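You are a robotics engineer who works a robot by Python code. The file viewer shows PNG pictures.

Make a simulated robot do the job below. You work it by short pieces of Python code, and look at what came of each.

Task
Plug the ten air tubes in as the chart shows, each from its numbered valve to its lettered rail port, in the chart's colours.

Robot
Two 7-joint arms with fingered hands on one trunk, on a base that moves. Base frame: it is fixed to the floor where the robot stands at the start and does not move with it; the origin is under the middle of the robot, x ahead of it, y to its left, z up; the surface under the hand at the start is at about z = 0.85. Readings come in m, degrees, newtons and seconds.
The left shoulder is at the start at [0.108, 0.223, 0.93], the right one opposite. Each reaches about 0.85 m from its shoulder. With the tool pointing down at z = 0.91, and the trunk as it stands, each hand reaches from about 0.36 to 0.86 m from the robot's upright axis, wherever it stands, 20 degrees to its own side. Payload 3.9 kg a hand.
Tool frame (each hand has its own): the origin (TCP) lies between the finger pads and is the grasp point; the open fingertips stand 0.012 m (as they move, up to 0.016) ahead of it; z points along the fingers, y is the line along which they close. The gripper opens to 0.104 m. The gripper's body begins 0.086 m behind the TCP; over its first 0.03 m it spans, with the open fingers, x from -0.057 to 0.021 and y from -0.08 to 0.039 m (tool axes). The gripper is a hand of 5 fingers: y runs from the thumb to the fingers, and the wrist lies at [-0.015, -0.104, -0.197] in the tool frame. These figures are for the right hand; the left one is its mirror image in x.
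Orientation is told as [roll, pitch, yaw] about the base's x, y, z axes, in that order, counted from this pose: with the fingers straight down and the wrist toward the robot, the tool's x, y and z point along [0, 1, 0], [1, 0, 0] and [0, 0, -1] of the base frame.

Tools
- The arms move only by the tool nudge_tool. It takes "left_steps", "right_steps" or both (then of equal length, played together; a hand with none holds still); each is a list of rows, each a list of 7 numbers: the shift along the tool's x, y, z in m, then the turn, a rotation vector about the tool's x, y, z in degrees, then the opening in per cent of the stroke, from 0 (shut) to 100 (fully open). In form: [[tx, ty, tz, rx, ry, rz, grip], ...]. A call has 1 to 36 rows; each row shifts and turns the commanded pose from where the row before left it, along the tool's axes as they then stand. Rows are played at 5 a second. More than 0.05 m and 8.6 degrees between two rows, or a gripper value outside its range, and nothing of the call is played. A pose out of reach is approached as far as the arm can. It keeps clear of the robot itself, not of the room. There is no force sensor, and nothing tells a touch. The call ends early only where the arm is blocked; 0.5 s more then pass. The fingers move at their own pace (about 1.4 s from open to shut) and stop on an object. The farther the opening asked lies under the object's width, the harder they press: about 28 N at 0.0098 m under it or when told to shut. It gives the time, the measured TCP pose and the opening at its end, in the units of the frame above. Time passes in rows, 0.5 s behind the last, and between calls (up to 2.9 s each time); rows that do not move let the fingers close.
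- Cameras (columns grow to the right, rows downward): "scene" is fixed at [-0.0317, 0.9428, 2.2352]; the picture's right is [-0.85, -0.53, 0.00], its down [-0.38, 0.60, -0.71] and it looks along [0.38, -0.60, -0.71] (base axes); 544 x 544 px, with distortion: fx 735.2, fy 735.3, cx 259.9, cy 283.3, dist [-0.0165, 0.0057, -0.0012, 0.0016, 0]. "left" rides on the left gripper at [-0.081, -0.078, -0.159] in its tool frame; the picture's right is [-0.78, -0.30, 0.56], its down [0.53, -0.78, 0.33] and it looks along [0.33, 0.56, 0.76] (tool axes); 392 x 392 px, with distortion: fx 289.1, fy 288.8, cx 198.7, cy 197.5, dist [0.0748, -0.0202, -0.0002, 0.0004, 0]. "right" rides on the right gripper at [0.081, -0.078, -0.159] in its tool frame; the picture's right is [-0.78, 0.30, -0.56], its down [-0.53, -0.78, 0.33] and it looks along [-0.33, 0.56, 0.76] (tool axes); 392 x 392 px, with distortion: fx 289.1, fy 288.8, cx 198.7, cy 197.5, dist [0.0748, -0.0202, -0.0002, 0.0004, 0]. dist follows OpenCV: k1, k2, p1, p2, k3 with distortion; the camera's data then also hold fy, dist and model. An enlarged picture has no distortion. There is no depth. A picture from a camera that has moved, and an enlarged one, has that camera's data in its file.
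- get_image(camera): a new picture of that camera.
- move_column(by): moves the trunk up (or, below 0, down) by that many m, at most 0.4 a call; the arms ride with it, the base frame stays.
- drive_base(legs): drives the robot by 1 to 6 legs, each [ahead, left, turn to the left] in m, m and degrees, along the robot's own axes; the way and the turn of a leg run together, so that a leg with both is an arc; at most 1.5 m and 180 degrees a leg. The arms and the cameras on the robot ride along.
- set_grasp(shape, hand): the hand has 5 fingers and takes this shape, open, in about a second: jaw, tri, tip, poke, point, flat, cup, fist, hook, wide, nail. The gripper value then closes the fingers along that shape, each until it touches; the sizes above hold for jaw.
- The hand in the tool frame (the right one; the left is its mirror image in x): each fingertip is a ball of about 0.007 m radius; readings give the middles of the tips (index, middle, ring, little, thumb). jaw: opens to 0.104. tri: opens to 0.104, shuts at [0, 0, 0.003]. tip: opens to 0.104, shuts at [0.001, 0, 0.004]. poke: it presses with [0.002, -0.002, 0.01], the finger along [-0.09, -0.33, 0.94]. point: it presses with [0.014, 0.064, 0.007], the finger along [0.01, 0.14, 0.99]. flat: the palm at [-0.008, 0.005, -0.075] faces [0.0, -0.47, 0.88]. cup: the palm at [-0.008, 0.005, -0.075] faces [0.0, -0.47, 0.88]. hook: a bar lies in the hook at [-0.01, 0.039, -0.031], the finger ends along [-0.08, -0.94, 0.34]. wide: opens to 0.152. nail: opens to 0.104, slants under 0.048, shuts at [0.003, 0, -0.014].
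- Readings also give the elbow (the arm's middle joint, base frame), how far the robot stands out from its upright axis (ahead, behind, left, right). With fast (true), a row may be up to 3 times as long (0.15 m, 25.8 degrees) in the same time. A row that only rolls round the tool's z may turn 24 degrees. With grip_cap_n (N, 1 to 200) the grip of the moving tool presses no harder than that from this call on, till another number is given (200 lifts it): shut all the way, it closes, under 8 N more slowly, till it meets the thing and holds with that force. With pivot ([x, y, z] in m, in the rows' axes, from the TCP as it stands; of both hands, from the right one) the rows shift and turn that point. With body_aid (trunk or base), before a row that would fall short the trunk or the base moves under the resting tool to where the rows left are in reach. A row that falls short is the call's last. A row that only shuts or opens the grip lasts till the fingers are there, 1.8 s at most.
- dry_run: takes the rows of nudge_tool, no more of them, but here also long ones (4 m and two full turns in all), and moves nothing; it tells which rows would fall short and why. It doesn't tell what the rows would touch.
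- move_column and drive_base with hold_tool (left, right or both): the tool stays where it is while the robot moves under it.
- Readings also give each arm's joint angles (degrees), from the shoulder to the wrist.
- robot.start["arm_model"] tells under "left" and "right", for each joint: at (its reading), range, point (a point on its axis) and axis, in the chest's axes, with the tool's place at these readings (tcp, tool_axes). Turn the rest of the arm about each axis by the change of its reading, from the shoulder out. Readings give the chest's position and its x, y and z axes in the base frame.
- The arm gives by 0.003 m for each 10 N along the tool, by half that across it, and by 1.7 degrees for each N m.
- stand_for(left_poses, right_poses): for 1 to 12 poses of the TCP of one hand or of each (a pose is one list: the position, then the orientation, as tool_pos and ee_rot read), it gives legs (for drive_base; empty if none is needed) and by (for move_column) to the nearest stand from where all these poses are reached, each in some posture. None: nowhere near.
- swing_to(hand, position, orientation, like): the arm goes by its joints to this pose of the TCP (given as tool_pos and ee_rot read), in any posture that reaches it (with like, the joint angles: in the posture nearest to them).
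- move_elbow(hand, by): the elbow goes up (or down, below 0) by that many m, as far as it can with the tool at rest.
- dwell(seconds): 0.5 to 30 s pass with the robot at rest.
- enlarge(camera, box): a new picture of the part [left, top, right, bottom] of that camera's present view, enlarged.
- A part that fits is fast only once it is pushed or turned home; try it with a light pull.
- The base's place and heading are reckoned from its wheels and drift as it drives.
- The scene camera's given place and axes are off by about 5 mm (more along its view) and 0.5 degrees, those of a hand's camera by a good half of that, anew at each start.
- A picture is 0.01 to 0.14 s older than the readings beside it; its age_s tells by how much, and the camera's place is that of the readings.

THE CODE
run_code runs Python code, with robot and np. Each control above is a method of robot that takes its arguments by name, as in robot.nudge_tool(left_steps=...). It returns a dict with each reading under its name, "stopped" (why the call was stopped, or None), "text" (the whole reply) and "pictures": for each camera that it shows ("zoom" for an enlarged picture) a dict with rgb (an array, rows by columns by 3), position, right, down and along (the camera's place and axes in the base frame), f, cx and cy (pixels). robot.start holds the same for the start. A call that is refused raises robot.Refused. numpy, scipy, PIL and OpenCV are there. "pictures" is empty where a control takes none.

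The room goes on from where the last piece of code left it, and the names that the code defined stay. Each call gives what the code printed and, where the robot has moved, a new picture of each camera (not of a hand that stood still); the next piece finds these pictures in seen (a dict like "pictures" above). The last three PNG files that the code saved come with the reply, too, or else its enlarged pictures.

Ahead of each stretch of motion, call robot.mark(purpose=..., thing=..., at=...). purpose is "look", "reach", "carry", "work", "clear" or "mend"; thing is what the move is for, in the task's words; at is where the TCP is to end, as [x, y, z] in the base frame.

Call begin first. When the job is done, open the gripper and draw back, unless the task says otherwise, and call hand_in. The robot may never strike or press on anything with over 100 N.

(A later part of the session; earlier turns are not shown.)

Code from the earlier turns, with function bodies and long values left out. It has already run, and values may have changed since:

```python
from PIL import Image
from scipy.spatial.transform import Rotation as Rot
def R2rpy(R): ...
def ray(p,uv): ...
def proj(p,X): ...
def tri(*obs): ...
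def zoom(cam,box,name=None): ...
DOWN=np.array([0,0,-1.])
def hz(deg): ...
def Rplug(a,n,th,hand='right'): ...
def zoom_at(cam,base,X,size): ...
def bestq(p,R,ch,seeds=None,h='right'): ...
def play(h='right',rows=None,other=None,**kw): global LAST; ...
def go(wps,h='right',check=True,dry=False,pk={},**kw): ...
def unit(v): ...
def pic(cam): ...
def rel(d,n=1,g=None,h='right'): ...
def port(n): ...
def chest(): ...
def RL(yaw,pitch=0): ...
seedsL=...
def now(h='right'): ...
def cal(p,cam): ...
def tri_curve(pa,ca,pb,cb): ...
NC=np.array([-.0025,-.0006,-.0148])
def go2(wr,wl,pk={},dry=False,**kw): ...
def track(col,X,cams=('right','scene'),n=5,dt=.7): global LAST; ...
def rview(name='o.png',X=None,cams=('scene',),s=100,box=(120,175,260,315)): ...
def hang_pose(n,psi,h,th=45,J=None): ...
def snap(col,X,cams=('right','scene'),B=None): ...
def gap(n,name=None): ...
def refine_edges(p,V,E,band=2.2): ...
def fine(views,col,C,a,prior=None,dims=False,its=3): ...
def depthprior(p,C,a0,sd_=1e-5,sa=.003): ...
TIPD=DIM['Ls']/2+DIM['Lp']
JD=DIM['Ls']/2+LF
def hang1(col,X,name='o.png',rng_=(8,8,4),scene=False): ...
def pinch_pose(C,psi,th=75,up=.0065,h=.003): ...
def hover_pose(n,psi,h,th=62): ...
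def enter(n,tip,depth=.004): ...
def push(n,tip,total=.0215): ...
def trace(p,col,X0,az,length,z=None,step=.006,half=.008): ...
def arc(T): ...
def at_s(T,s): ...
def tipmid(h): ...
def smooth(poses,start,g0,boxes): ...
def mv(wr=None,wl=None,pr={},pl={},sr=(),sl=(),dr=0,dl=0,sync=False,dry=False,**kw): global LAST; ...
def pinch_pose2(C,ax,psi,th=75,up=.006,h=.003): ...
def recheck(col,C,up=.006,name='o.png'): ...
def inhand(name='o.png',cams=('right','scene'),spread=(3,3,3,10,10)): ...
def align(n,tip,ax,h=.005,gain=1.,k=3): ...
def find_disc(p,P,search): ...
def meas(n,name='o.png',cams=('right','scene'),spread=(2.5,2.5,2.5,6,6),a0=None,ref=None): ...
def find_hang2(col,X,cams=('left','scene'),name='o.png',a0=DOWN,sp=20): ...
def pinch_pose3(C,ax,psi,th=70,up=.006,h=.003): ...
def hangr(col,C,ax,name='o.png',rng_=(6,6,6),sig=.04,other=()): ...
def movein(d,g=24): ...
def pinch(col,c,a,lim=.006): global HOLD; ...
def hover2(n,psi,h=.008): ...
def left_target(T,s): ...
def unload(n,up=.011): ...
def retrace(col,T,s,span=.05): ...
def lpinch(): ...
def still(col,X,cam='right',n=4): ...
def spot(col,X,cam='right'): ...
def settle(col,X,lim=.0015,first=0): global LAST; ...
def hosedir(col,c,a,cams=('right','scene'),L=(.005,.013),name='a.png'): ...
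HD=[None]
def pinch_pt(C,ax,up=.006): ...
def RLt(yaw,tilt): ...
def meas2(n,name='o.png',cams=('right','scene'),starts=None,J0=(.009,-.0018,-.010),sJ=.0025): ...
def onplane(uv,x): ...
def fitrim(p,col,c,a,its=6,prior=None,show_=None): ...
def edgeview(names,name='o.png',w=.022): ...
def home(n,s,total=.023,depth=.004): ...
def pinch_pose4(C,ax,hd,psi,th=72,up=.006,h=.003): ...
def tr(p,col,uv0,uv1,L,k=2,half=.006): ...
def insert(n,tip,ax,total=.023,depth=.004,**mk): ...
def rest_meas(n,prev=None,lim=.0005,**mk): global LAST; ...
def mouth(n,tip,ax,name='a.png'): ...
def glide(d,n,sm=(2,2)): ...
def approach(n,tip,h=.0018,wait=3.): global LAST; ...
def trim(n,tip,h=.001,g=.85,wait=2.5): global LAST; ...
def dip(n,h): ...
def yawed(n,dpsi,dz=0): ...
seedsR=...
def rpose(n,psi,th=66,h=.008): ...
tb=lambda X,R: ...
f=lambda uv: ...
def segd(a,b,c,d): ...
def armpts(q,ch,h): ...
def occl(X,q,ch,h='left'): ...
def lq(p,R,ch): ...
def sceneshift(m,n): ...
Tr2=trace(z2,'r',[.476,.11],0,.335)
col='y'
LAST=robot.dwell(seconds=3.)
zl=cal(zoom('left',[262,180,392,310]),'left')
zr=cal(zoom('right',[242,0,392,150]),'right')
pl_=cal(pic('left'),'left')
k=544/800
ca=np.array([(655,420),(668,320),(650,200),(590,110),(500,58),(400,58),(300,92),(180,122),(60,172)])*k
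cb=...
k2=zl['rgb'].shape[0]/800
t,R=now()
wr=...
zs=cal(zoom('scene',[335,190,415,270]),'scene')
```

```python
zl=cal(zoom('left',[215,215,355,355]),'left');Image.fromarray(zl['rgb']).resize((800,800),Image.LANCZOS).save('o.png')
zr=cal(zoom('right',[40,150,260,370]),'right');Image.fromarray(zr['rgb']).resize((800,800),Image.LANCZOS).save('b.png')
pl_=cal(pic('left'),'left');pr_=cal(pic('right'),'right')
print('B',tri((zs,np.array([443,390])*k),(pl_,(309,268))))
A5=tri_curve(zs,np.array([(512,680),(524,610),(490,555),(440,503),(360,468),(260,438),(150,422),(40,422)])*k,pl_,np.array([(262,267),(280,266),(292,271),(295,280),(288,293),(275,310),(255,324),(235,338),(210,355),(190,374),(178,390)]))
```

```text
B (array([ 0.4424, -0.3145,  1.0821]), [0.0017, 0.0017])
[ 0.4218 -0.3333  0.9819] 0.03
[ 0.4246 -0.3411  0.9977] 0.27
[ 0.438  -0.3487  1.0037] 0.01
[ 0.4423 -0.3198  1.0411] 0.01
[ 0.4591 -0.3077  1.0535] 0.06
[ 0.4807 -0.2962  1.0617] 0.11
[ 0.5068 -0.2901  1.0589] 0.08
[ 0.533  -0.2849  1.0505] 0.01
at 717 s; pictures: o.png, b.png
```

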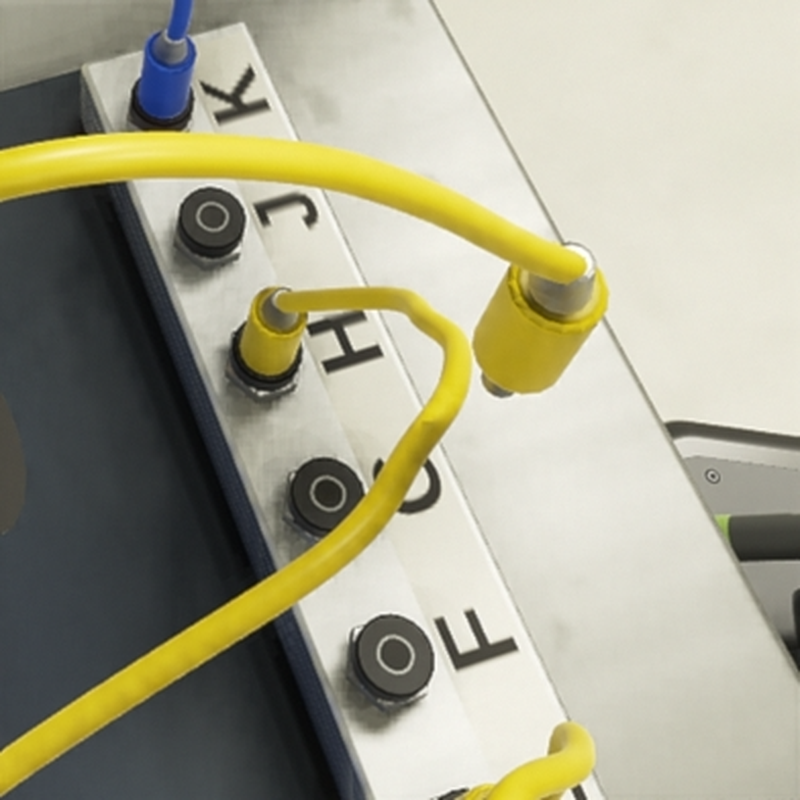

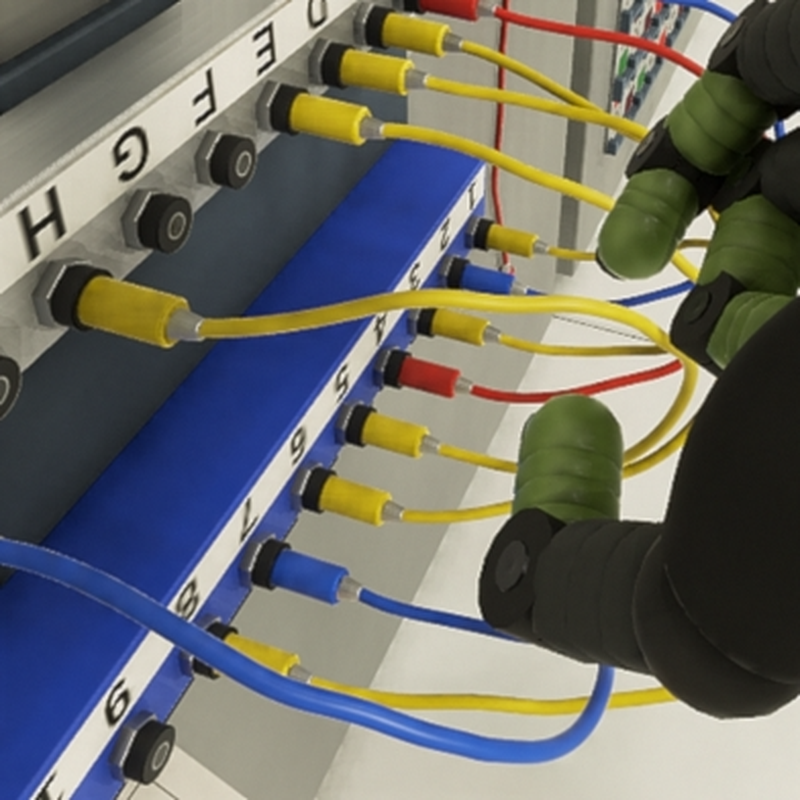

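```python
c,a=find_hang2('y',[.4424,-.3145,1.0821],cams=('left','scene'),a0=DOWN,sp=8)
hd=hosedir('y',c,a,cams=('left','scene'),L=(.005,.02))
for ps in(15,22,30):
    pp,Rp,n_=pinch_pose4(c,a,hd,ps,th=74);r=bestq(pp,Rp,chest(),[LAST['right_joint angles']]+seedsR);print(ps,pp,R2rpy(Rp),r and (r[0].round(),r[1].round()))
HD[0]=None
```

```text
plug [ 0.4423 -0.3141  1.0823] [ 0.0034  0.0239 -0.9997] [(98, 23), (95, 31)] 0.57
hose dir [-0.46 -0.29 -0.84] kink 34
15 [ 0.4544 -0.31    1.1036] [-42.8677  10.8741 105.    ] (np.float64(21.0), array([ 71.,  26., -57., 123., -99.,  73., 120.]))
22 [ 0.4537 -0.3085  1.1035] [-41.8023   6.6005 112.    ] (np.float64(26.0), array([ 121.,   31., -114.,  118.,  -45.,   27.,   86.]))
30 [ 0.4527 -0.3069  1.1035] [-41.2351   1.5104 120.    ] (np.float64(32.0), array([ 78.,  31., -67., 112., -70.,  62.,  95.]))
at 717 s; pictures: o.png, a.png
```

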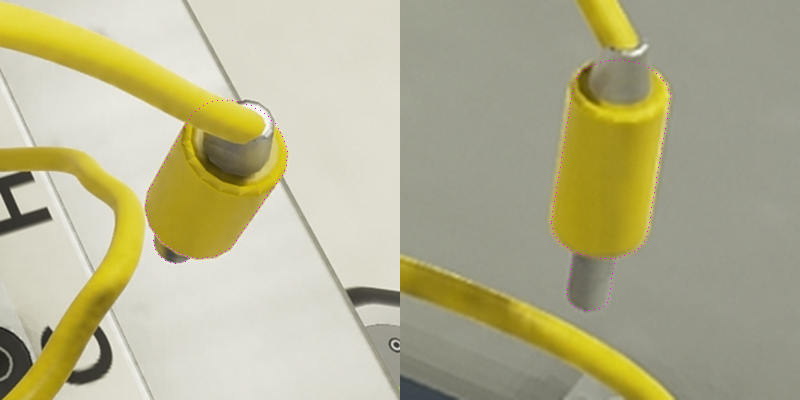

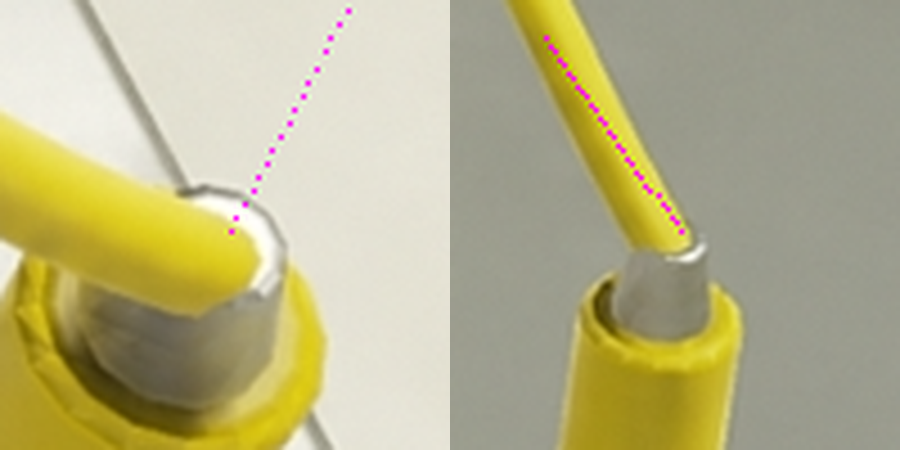

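```python
def hosedir2(c,a,views):
    J=c-a*JD;Ns=[]
    for k_,dv in views.items():
        p=cal(pic(k_),k_);u=proj(p,J);o,d0=ray(p,u);o,d1=ray(p,u+unit(np.array(dv,float))*3);Ns.append(unit(np.cross(d0,d1)))
    h=unit(np.cross(*Ns));return h*np.sign(h@a)
hd=hosedir2(c,a,{'left':(-230,-95),'scene':(-135,-245)});print(hd,np.degrees(np.arccos(hd@a)))
for ps in(15,22,30):
    pp,Rp,n_=pinch_pose4(c,a,hd,ps,th=74);r=bestq(pp,Rp,chest(),[LAST['right_joint angles']]);print(ps,pp,R2rpy(Rp),r and (r[0].round(),r[1].round()))
HD[0]=None
```

```text
[-0.715   0.2088 -0.6672] 47.965551092548566
15 [ 0.4538 -0.3089  1.1031] [-34.4613 -30.1023 105.    ] (np.float64(35.0), array([ 67.,  37., -64., 109., -54.,  49.,  99.]))
22 [ 0.4533 -0.3078  1.104 ] [-38.2171 -34.6714 112.    ] (np.float64(39.0), array([ 63.,  35., -62., 105., -46.,  53.,  88.]))
30 [ 0.4527 -0.3069  1.105 ] [-43.016  -38.9012 120.    ] (np.float64(44.0), array([ 61.,  33., -60., 100., -38.,  59.,  79.]))
at 717 s; pictures: none, as the robot has not moved
```

```python
hd=unit([-.72,.13,-.68]);pp,Rp,n_=pinch_pose4(c,a,hd,5,th=76);print(pp,R2rpy(Rp),n_)
robot.mark(purpose='reach',thing='rail-end plug of the yellow tube',at=[float(x) for x in pp])
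t,R=now();Rm=Rot.from_rotvec(.6*Rot.from_matrix(Rp@R.T).as_rotvec()).as_matrix()@R
r=go([([.385,-.345,1.115],Rm,24),(pp-n_*.028,Rp,24,.6),(pp,Rp,24,.4)],pk=dict(vmax=.03))
if r:
    c1,a1,d1=hangr(col,c,a,rng_=(4,4,4),sig=.06);print('plug moved',((c1-c)*1e3).round(1));rview('a.png')
```

```text
[ 0.4547 -0.3112  1.1016] [-31.0295 -15.7873  95.    ] [ 0.688   0.2532 -0.6801]
t 720.0 stop None | [0.4543, -0.3115, 1.1016] [-31.1, -15.5, 95.3] open 0.0239 q [77.0, 36.7, -69.0, 117.2, -76.0, 48.5, 124.7] elb [0.183, -0.6818, 1.1625] chest [0.0879, -0.1832, 1.2199]
plug [ 0.4398 -0.317   1.084 ] [-0.014 -0.011 -1.   ] | in tool [  3.8  -1.7 -13.6] theta 31.8 ay -0.28 corr [-2.2 -0.8  1.6] [(97, 43)] 0.44
plug moved [-2.6 -2.9  1.7]
at 720 s; pictures: scene, right, o.png, a.png
```

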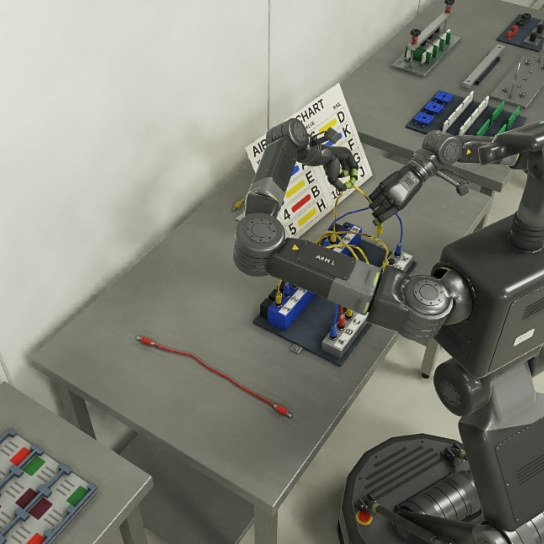

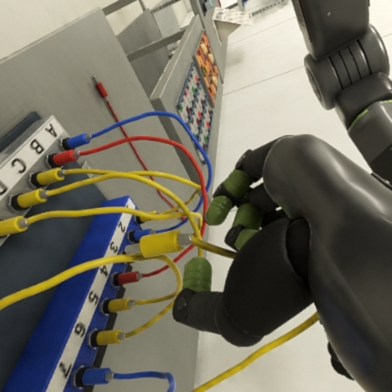

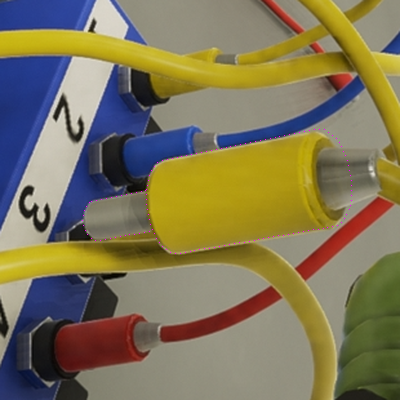

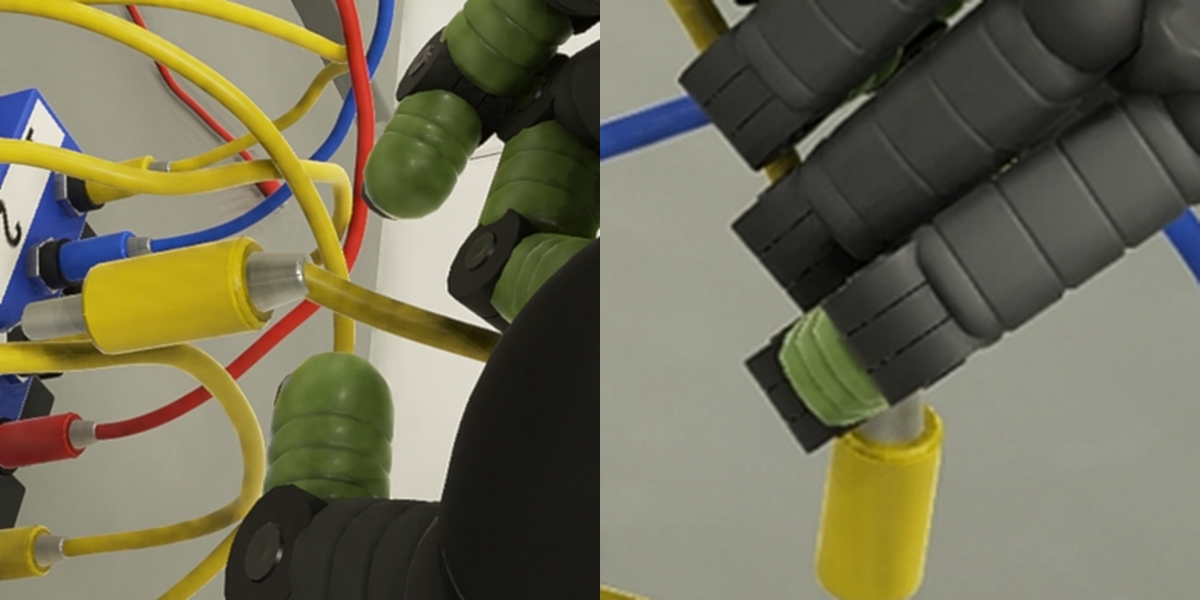

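```python
c1,a1,d1=hangr(col,c,a,rng_=(2,2,2),sig=.06,other=('scene',));Image.open('o.png').save('b.png')
if np.linalg.norm(d1)<.003:
    play('right',rel(d1*.7,1,18)+rel([0,0,0],1,0),grip_cap_n=15);t,R=now();at=unit(R.T@a1)
    HOLD=dict(c=np.array([.0086,-.0015,-.0089])+at*JD,a=at,col=col);print(LAST['right_fingertips'][0],LAST['right_fingertips'][4]);inhand(cams=('right','scene'),spread=(3,3,3,8,8));rview('a.png')
HD[0]=None
```

```text
plug [ 0.4431 -0.3141  1.0811] [-0.01  -0.002 -1.   ] | in tool [ 2.6 -0.1 -8.9] theta 31.5 ay -0.27 corr [ 1.   1.9 -1.3] [(101, 44), (86, 18)] 0.74
t 721.9 stop None | [0.4552, -0.3111, 1.1016] [-31.1, -15.5, 95.3] open 0.0002 q [77.0, 36.4, -69.1, 117.0, -76.1, 48.5, 124.7] elb [0.181, -0.6796, 1.1606] chest [0.0879, -0.1832, 1.2199]
[0.0083, 0.0037, -0.013] [0.0039, -0.0099, -0.0145]
lean [1.5 2. ] a_tool [ 0.473 -0.236  0.849] theta 29.1 J [  9.3  -1.2 -10.7] [(76, 26), (87, 20)] 0.74
at 725 s; pictures: scene, right, b.png, o.png, a.png
```

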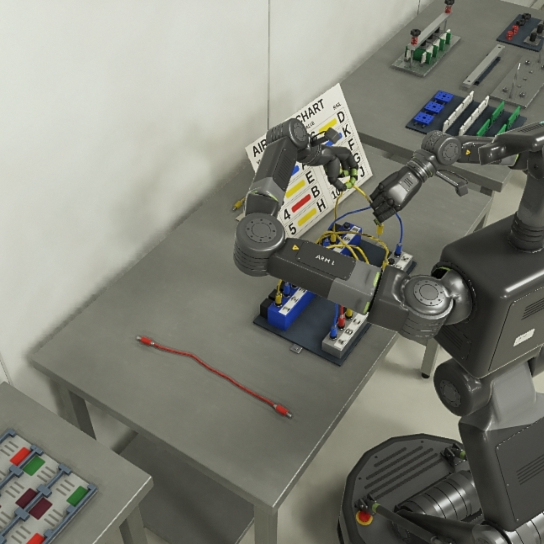

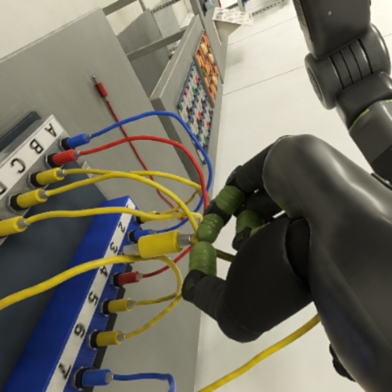

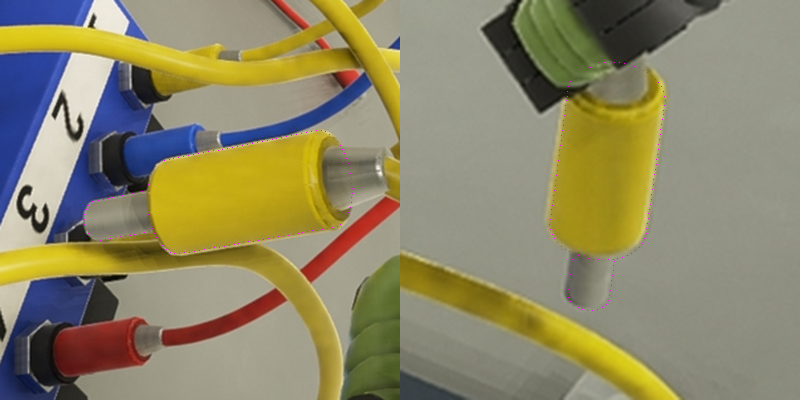

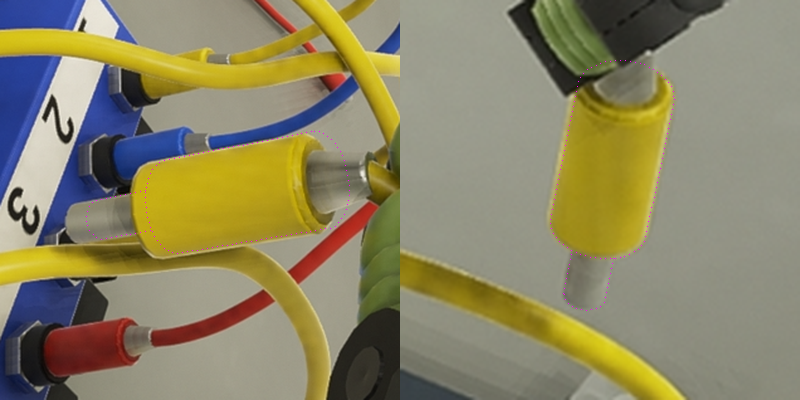

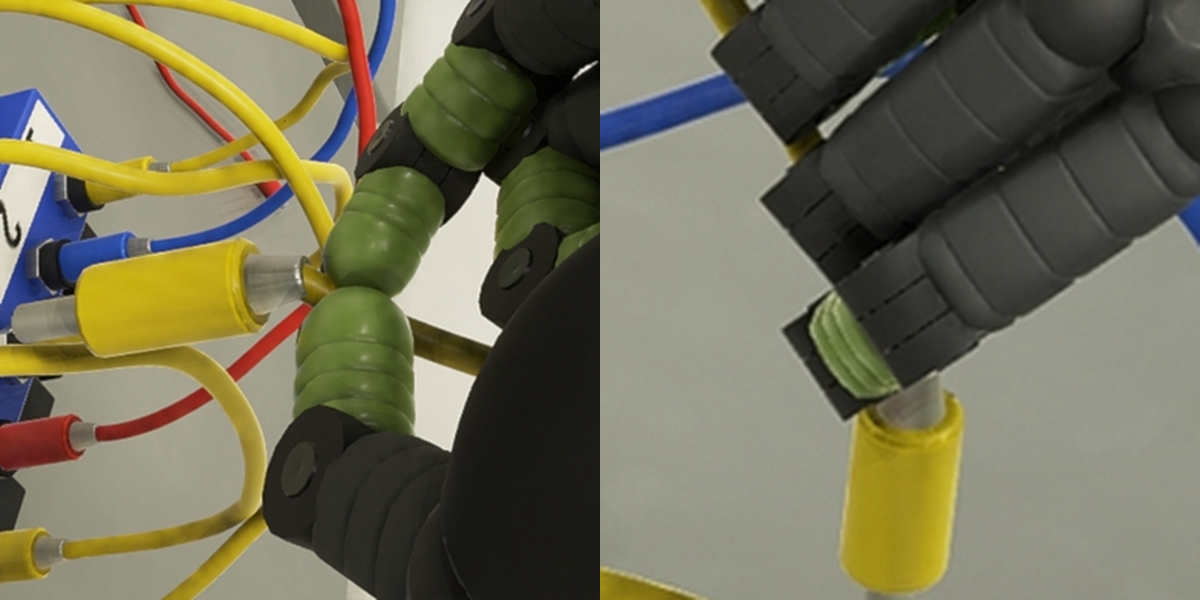

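```python
t,R=now();z=cal(zoom_at('left',cal(pic('left'),'left'),t,66),'left');Image.fromarray(z['rgb']).resize((700,700),Image.LANCZOS).save('o.png')
e,Rg,az=left_target(Tr2,.115);print(e,az)
for yaw in(-90,-80):
    r=bestq(e,RL(yaw),chest(),seedsL,'left');print(yaw,r and (r[0].round(),r[1].round(),r[2].round(2),occl(port('F'),r[1],chest())))
```

```text
[0.593  0.101  0.8424] -9.196347851944303
-90 (np.float64(27.0), array([  74.,   92., -108.,   90.,  137.,  -49.,  -95.]), array([0.37, 0.29, 1.21]), [np.float64(0.021), np.float64(0.193), np.float64(0.314)])
-80 (np.float64(28.0), array([  74.,   95., -109.,   94.,  136.,  -41.,  -87.]), array([0.36, 0.3 , 1.22]), [np.float64(0.023), np.float64(0.191), np.float64(0.314)])
at 725 s; pictures: o.png
```

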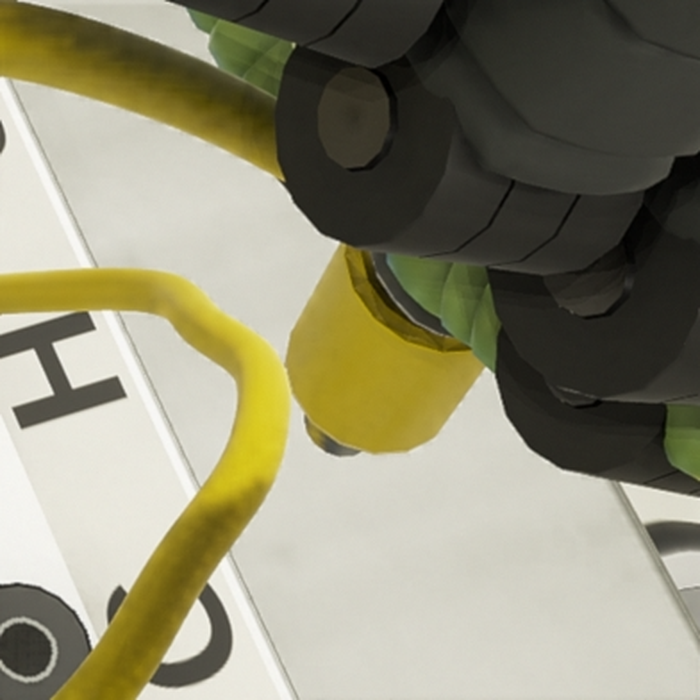

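```python
n='F';psi=18;Rl=RL(-92);XL=at_s(Tr2,.118)[0];XL[2]=.8572;eL=XL-Rl@NC
tl,Rl0=now('left');t,R=now()
Rh=Rplug(DOWN,hz(psi),67);ph=port(n)+[0,0,.008+TIPD+JD]-Rh@np.array([.0092,-.002,-.0082]);print(ph,eL)
sl_=lambda f:Rot.from_rotvec(f*Rot.from_matrix(Rh@R.T).as_rotvec()).as_matrix()@R
robot.mark(purpose='carry',thing='yellow tube plug to rail port F',at=[float(x) for x in ph])
wl=[(tl-Rl0[:,2]*.003,Rl0,22,.08),(tl-Rl0[:,2]*.04+[0,.005,0],Rl0,22),([.585,-.18,1.19],RLt(-90,15),20),([.60,.03,1.06],RL(-92),18),(eL+[0,0,.045],Rl,18)]
wr=[([.428,-.296,1.083],sl_(.35),0),([.42,-.29,1.03],sl_(.8),0),(ph+[-.008,0,.022],Rh,0),(ph,Rh,0,.4)]
r=mv(wr,wl,pr=dict(vmax=.016,wmax=5),pl=dict(vmax=.04),sr=(3,2),dr=6)
LAST=robot.dwell(seconds=1.)
HOLD['a']=now()[1].T@DOWN;HOLD['c']=np.array([.0092,-.002,-.0082])+HOLD['a']*JD
tip,ax,t,R=meas(n,spread=(4,4,4,12,12));mouth(n,tip,ax)
```

```text
[ 0.4478 -0.2939  0.9646] [0.5961 0.1007 0.8424]
23 rows
t 730.7 stop None | [0.4473, -0.2942, 0.9659] [-66.9, 0.0, 107.9] open 0.0002 q [59.9, 43.1, -88.5, 123.5, -109.6, 14.5, 93.6] elb [0.1228, -0.6812, 1.0857] chest [0.0878, -0.1801, 1.2162]
t 730.7 stop None | [0.5957, 0.0989, 0.8884] [0.0, -0.1, -91.9] open 0.0195 q [85.2, 96.4, -108.5, 94.3, 129.8, -57.3, -87.4] elb [0.3519, 0.2985, 1.2138] chest [0.0878, -0.1801, 1.2162]
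tip-port mm [-0.44 -0.11  8.85] lean deg [-2.6  0. ] J [ 7.9 -1.9 -7.9] ring shift [([-0.89, 0.37], 56), ([-0.02, 0.02], 46)] [(106, 60), (55, 25)] 0.48
at 737 s; pictures: scene, right, left, o.png, a.png
```

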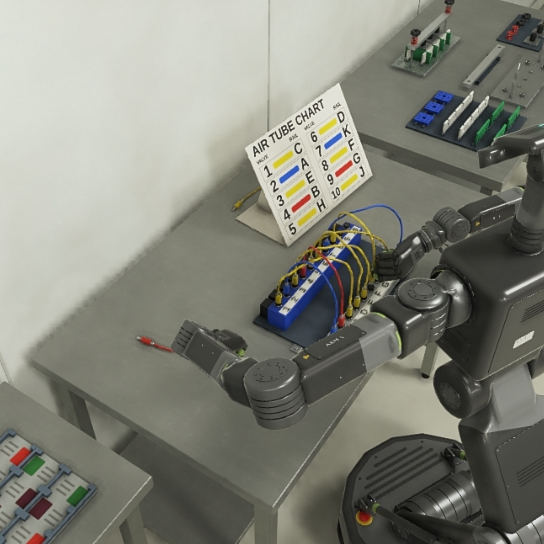

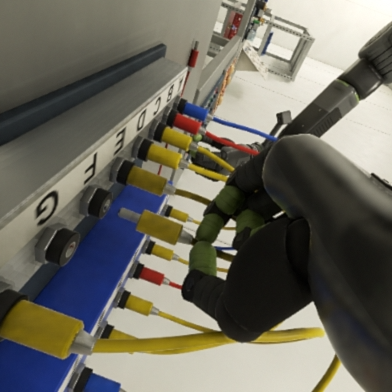

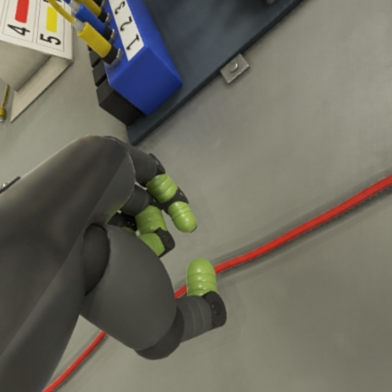

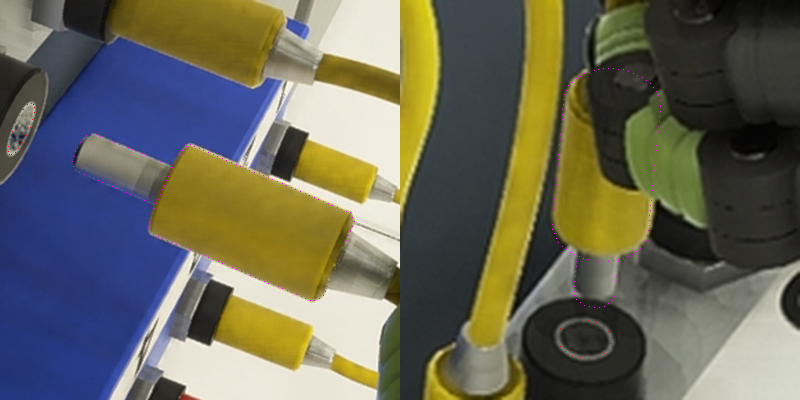

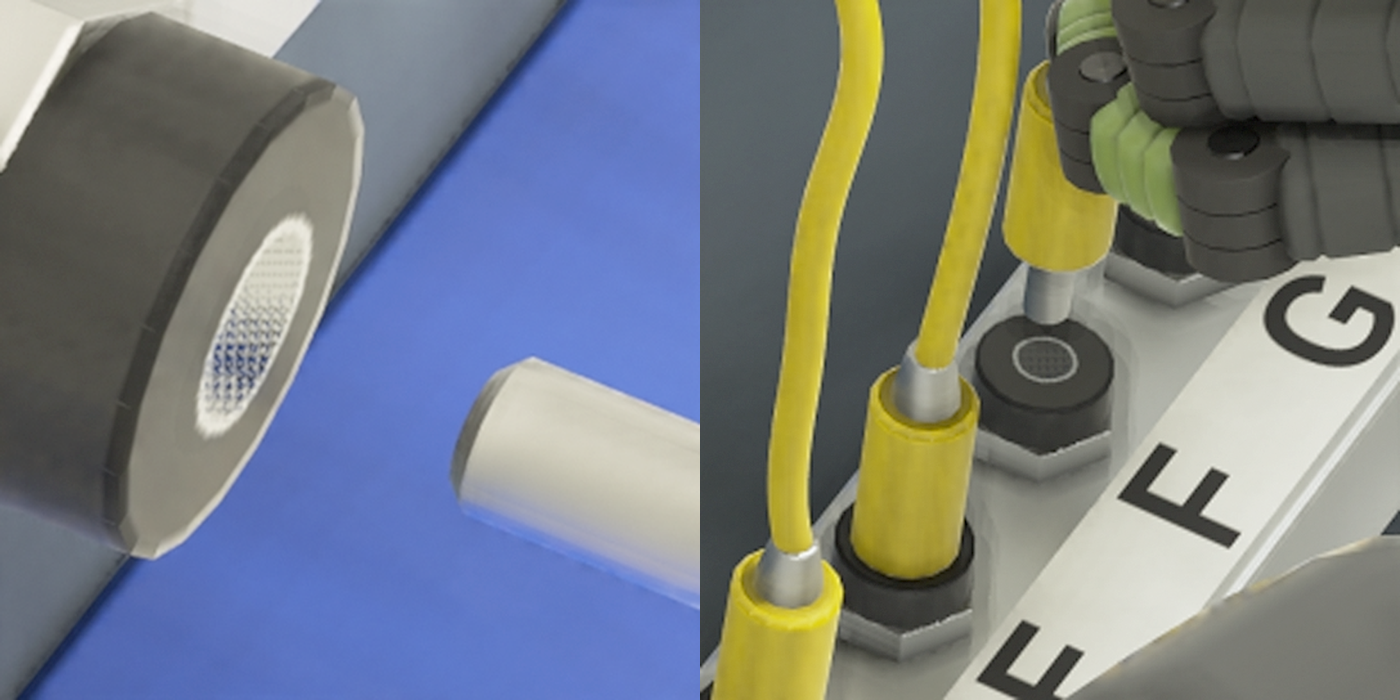

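```python
tip,ax=approach(n,tip,h=.0018,wait=2.)
```

```text
t 737.5 stop None | [0.4487, -0.2932, 0.9569] [-66.8, 0.0, 107.9] open 0.0002 q [59.4, 42.7, -89.2, 122.6, -109.3, 13.8, 92.5] elb [0.1236, -0.6821, 1.0856] chest [0.0876, -0.18, 1.2162]
tip-port mm [0.94 1.   2.1 ] lean deg [-1.3  1.4] J [ 8.3 -2.9 -8.5] ring shift [([-0.42, -0.08], 32), ([-0.02, -0.0], 28)] [(106, 58), (46, 30)] 0.63
at 741 s; pictures: scene, right, o.png, a.png
```

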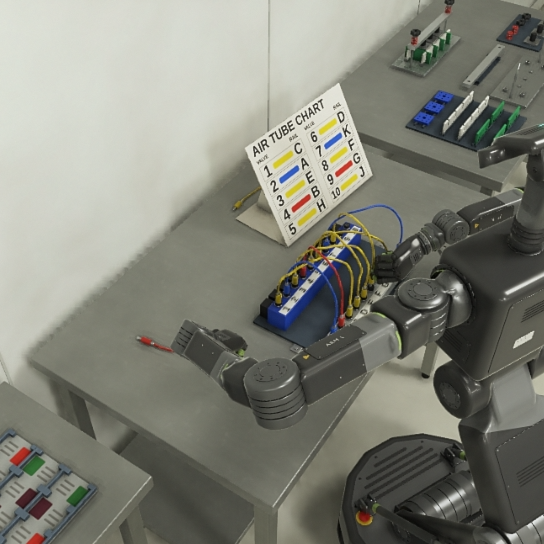

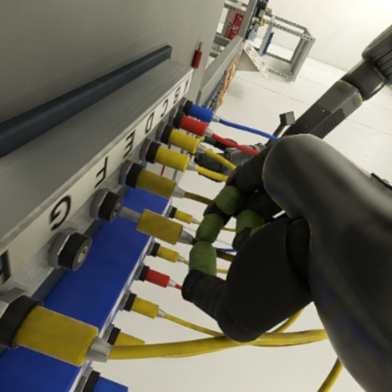

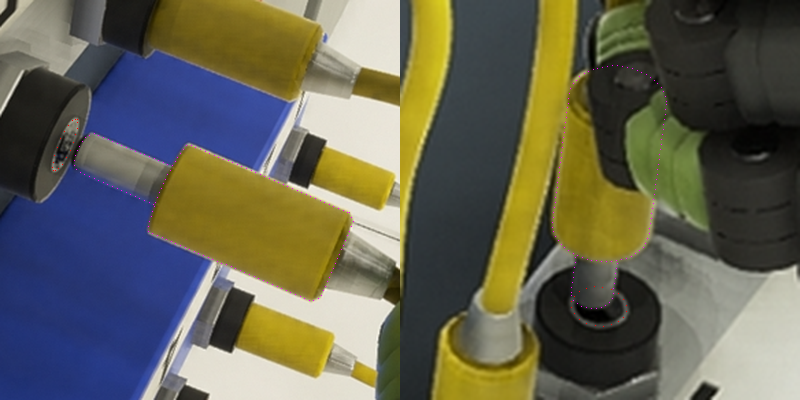

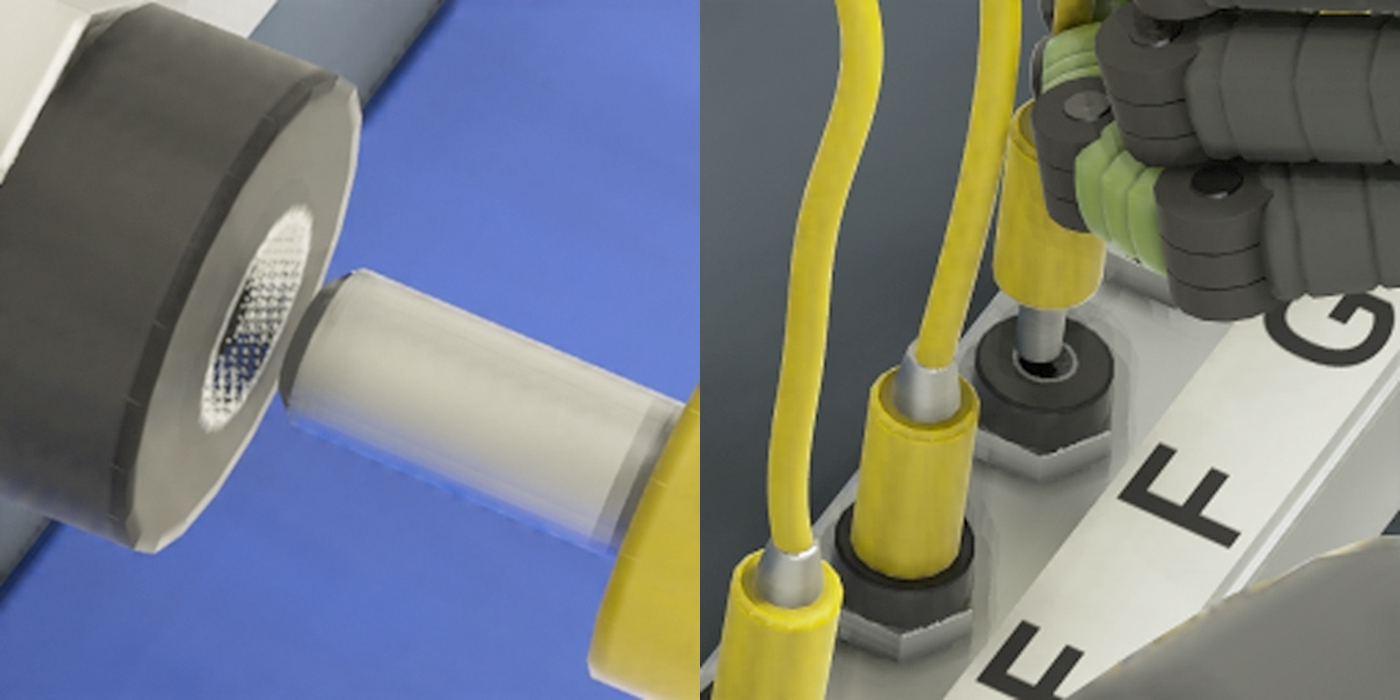

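```python
tip,ax=trim(n,tip,h=.0012,g=.85,wait=1.5)
```

```text
t 741.5 stop None | [0.4462, -0.2925, 0.9556] [-66.9, 0.0, 107.9] open 0.0002 q [59.1, 42.8, -89.1, 122.7, -109.6, 13.8, 92.5] elb [0.1241, -0.6816, 1.081] chest [0.0876, -0.18, 1.2162]
tip-port mm [0.72 0.36 1.56] lean deg [-0.8  0.1] J [ 8.6 -2.8 -8.1] ring shift [(None, 19), ([-0.02, -0.0], 23)] [(106, 54), (52, 27)] 0.55
at 744 s; pictures: scene, o.png, a.png
```

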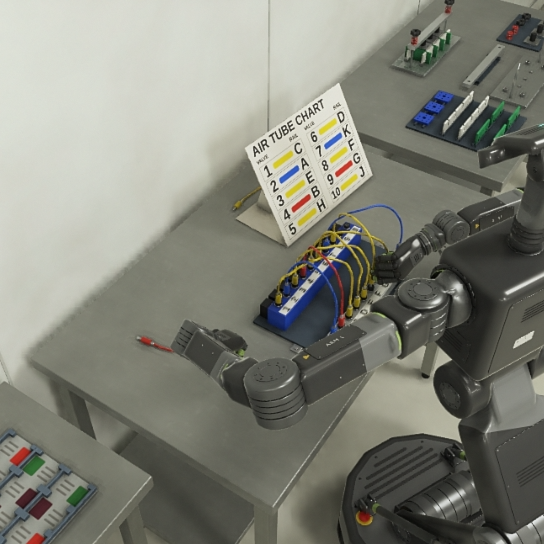

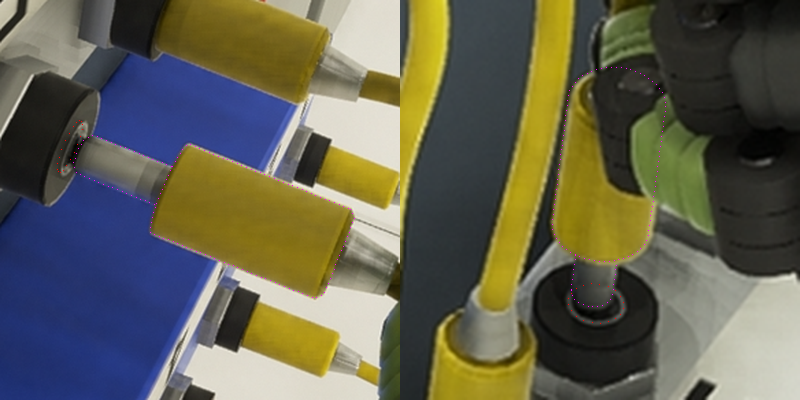

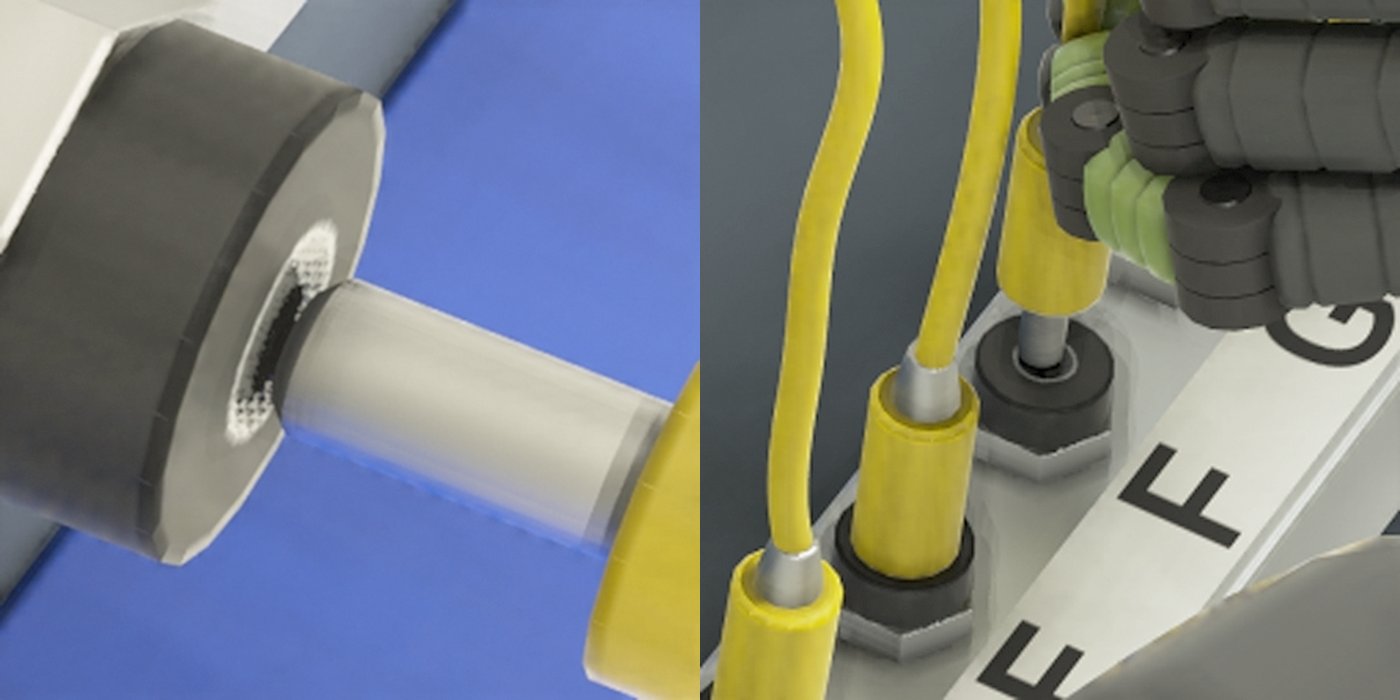

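```python
play('right',rel([-.0005,-.0003,-.0003],1)+rel([0,0,-.0047],1));mouth(n,None,None,'b.png')
```

```text
t 744.7 stop None | [0.4477, -0.2937, 0.9525] [-67.0, 0.0, 107.9] open 0.0002 q [59.0, 42.8, -89.8, 122.3, -108.8, 13.0, 91.2] elb [0.1231, -0.6807, 1.0838] chest [0.0876, -0.18, 1.2163]
at 745 s; pictures: scene, right, b.png
```

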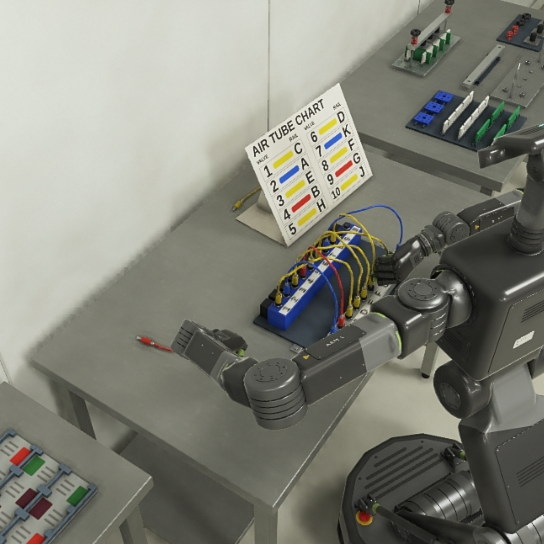

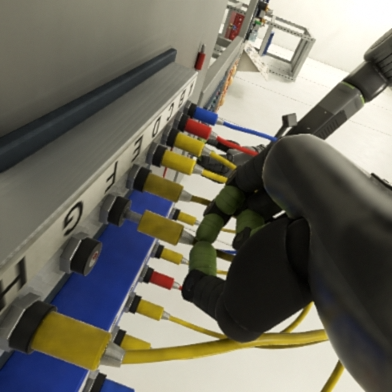

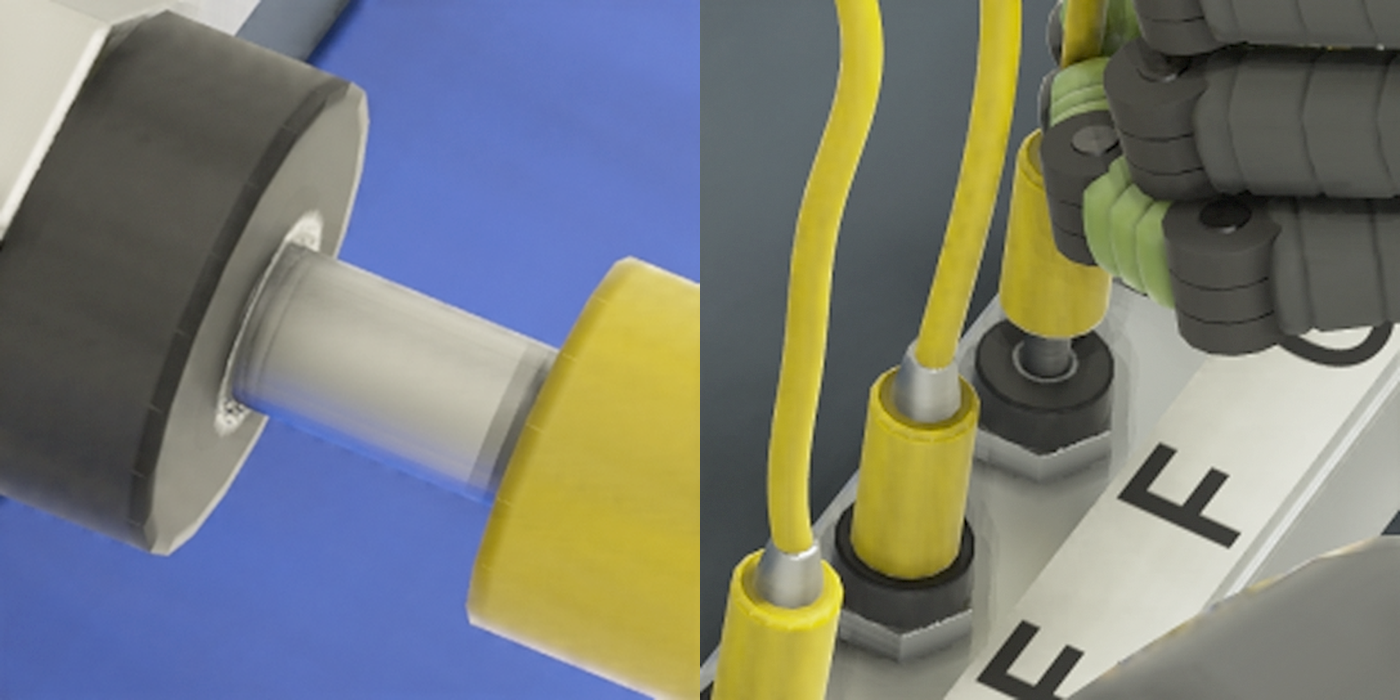

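```python
home(n,[-.0003,.0001],total=.0232,depth=.003);Image.open('a.png').save('b.png');unload(n,.010)
```

```text
t 746.4 stop None | [0.4467, -0.2934, 0.941] [-67.8, -0.1, 107.9] open 0.0002 q [58.9, 42.5, -92.1, 120.6, -106.6, 10.1, 87.3] elb [0.1211, -0.6806, 1.0808] chest [0.0868, -0.1786, 1.2161]
t 747.6 stop None | [0.4461, -0.295, 0.9414] [-67.0, 0.1, 107.9] open 0.0002 q [58.2, 42.7, -90.7, 121.2, -107.6, 11.9, 88.7] elb [0.1208, -0.6809, 1.078] chest [0.0877, -0.1803, 1.2161]
at 748 s; pictures: scene, right, b.png, a.png
```

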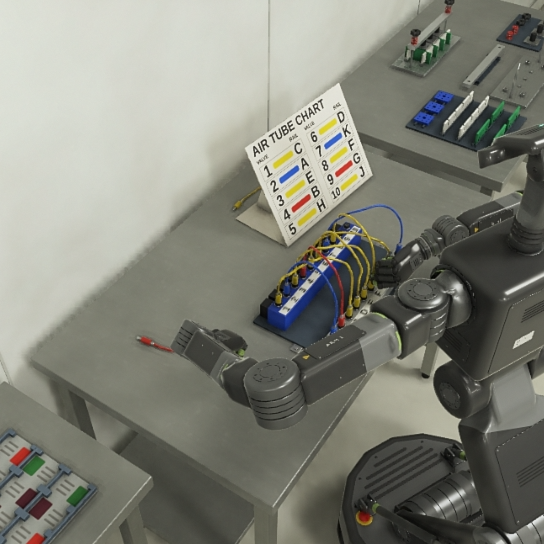

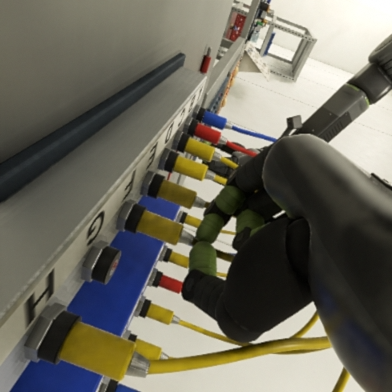

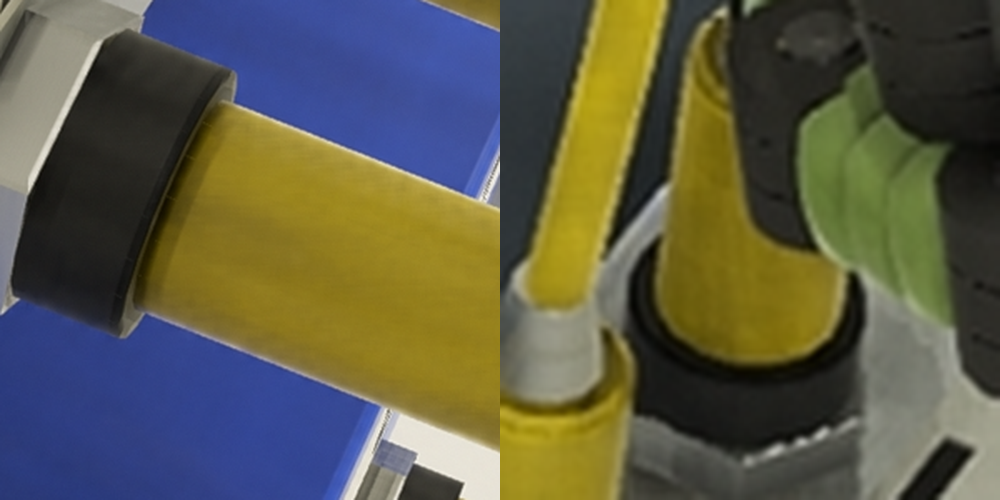

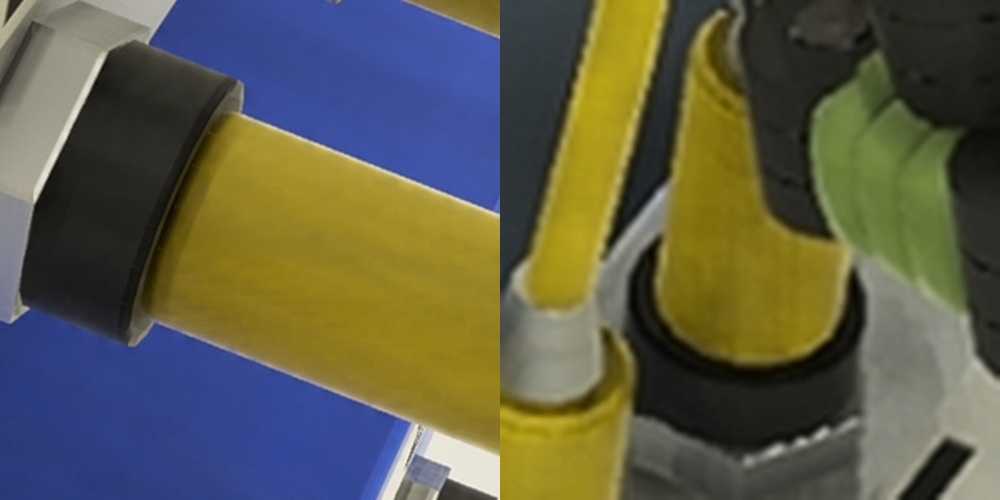

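```python
p=cal(pic('left'),'left');Tn=trace(p,'r',Tr2[7][:2],-2,.075);print(Tn[::2].round(4),XL)
off=np.median([q[1]-np.interp(q[0],Tr2[:,0],Tr2[:,1]) for q in Tn[-6:]]);print('off',off)
XL2=XL+[0,off,0];eL=XL2-Rl@NC;t,R=now();e=np.array([.375,-.33,.972])
robot.mark(purpose='reach',thing='red tube for valve 9',at=[float(x) for x in eL])
r=mv([(t-R[:,2]*.015+[0,0,.001],R,12,.3),(t-R[:,2]*.05+[0,0,.004],R,18,.7),(e,Rplug(DOWN,hz(21),68),24)],[(eL+[0,0,.012],Rl,16,.5),(eL,Rl,16,.15)],pr=dict(vmax=.025))
lpinch();gap('F','a.png')
zs=cal(zoom('scene',[315,190,415,290]),'scene');Image.fromarray(zs['rgb']).resize((900,900),Image.LANCZOS).save('b.png')
```

```text
[[0.518  0.107  0.853 ]
 [0.53   0.1065 0.853 ]
 [0.542  0.1058 0.853 ]
 [0.554  0.1054 0.853 ]
 [0.566  0.105  0.853 ]
 [0.578  0.104  0.853 ]
 [0.5899 0.1022 0.853 ]] [0.5936 0.1014 0.8572]
off 9.678665266412562e-05
9 rows
t 749.8 stop None | [0.3741, -0.3318, 0.9719] [-67.9, 0.0, 110.7] open 0.0243 q [61.0, 58.5, -93.5, 133.2, -75.3, 11.3, 55.4] elb [0.047, -0.7114, 1.1221] chest [0.0872, -0.181, 1.2161]
t 749.8 stop None | [0.5962, 0.1008, 0.8424] [0.0, -0.2, -91.9] open 0.0171 q [81.1, 91.8, -113.5, 89.6, 136.4, -51.0, -95.8] elb [0.3755, 0.2916, 1.2069] chest [0.0872, -0.181, 1.2161]
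tip z before closing [0.5955 0.101  0.8582]
t 750.6 stop None | [0.5961, 0.1003, 0.8425] [0.0, -0.2, -91.9] open 0.0063 q [81.1, 91.8, -113.5, 89.7, 136.4, -50.9, -95.7] elb [0.3755, 0.2916, 1.2069] chest [0.0873, -0.1811, 1.2161]
[-0.004, 0.0084, -0.0139] [-0.0024, -0.0108, -0.0151]
t 751.9 stop None | [0.5972, 0.1012, 0.8696] [0.1, -0.1, -91.9] open 0.0 q [82.6, 94.5, -109.8, 92.1, 132.5, -54.6, -91.0] elb [0.3609, 0.2956, 1.211] chest [0.0876, -0.1808, 1.2161]
[-0.0055, 0.0044, -0.0138] [-0.0036, -0.0096, -0.0137]
at 752 s; pictures: scene, right, left, o.png, a.png, b.png
```

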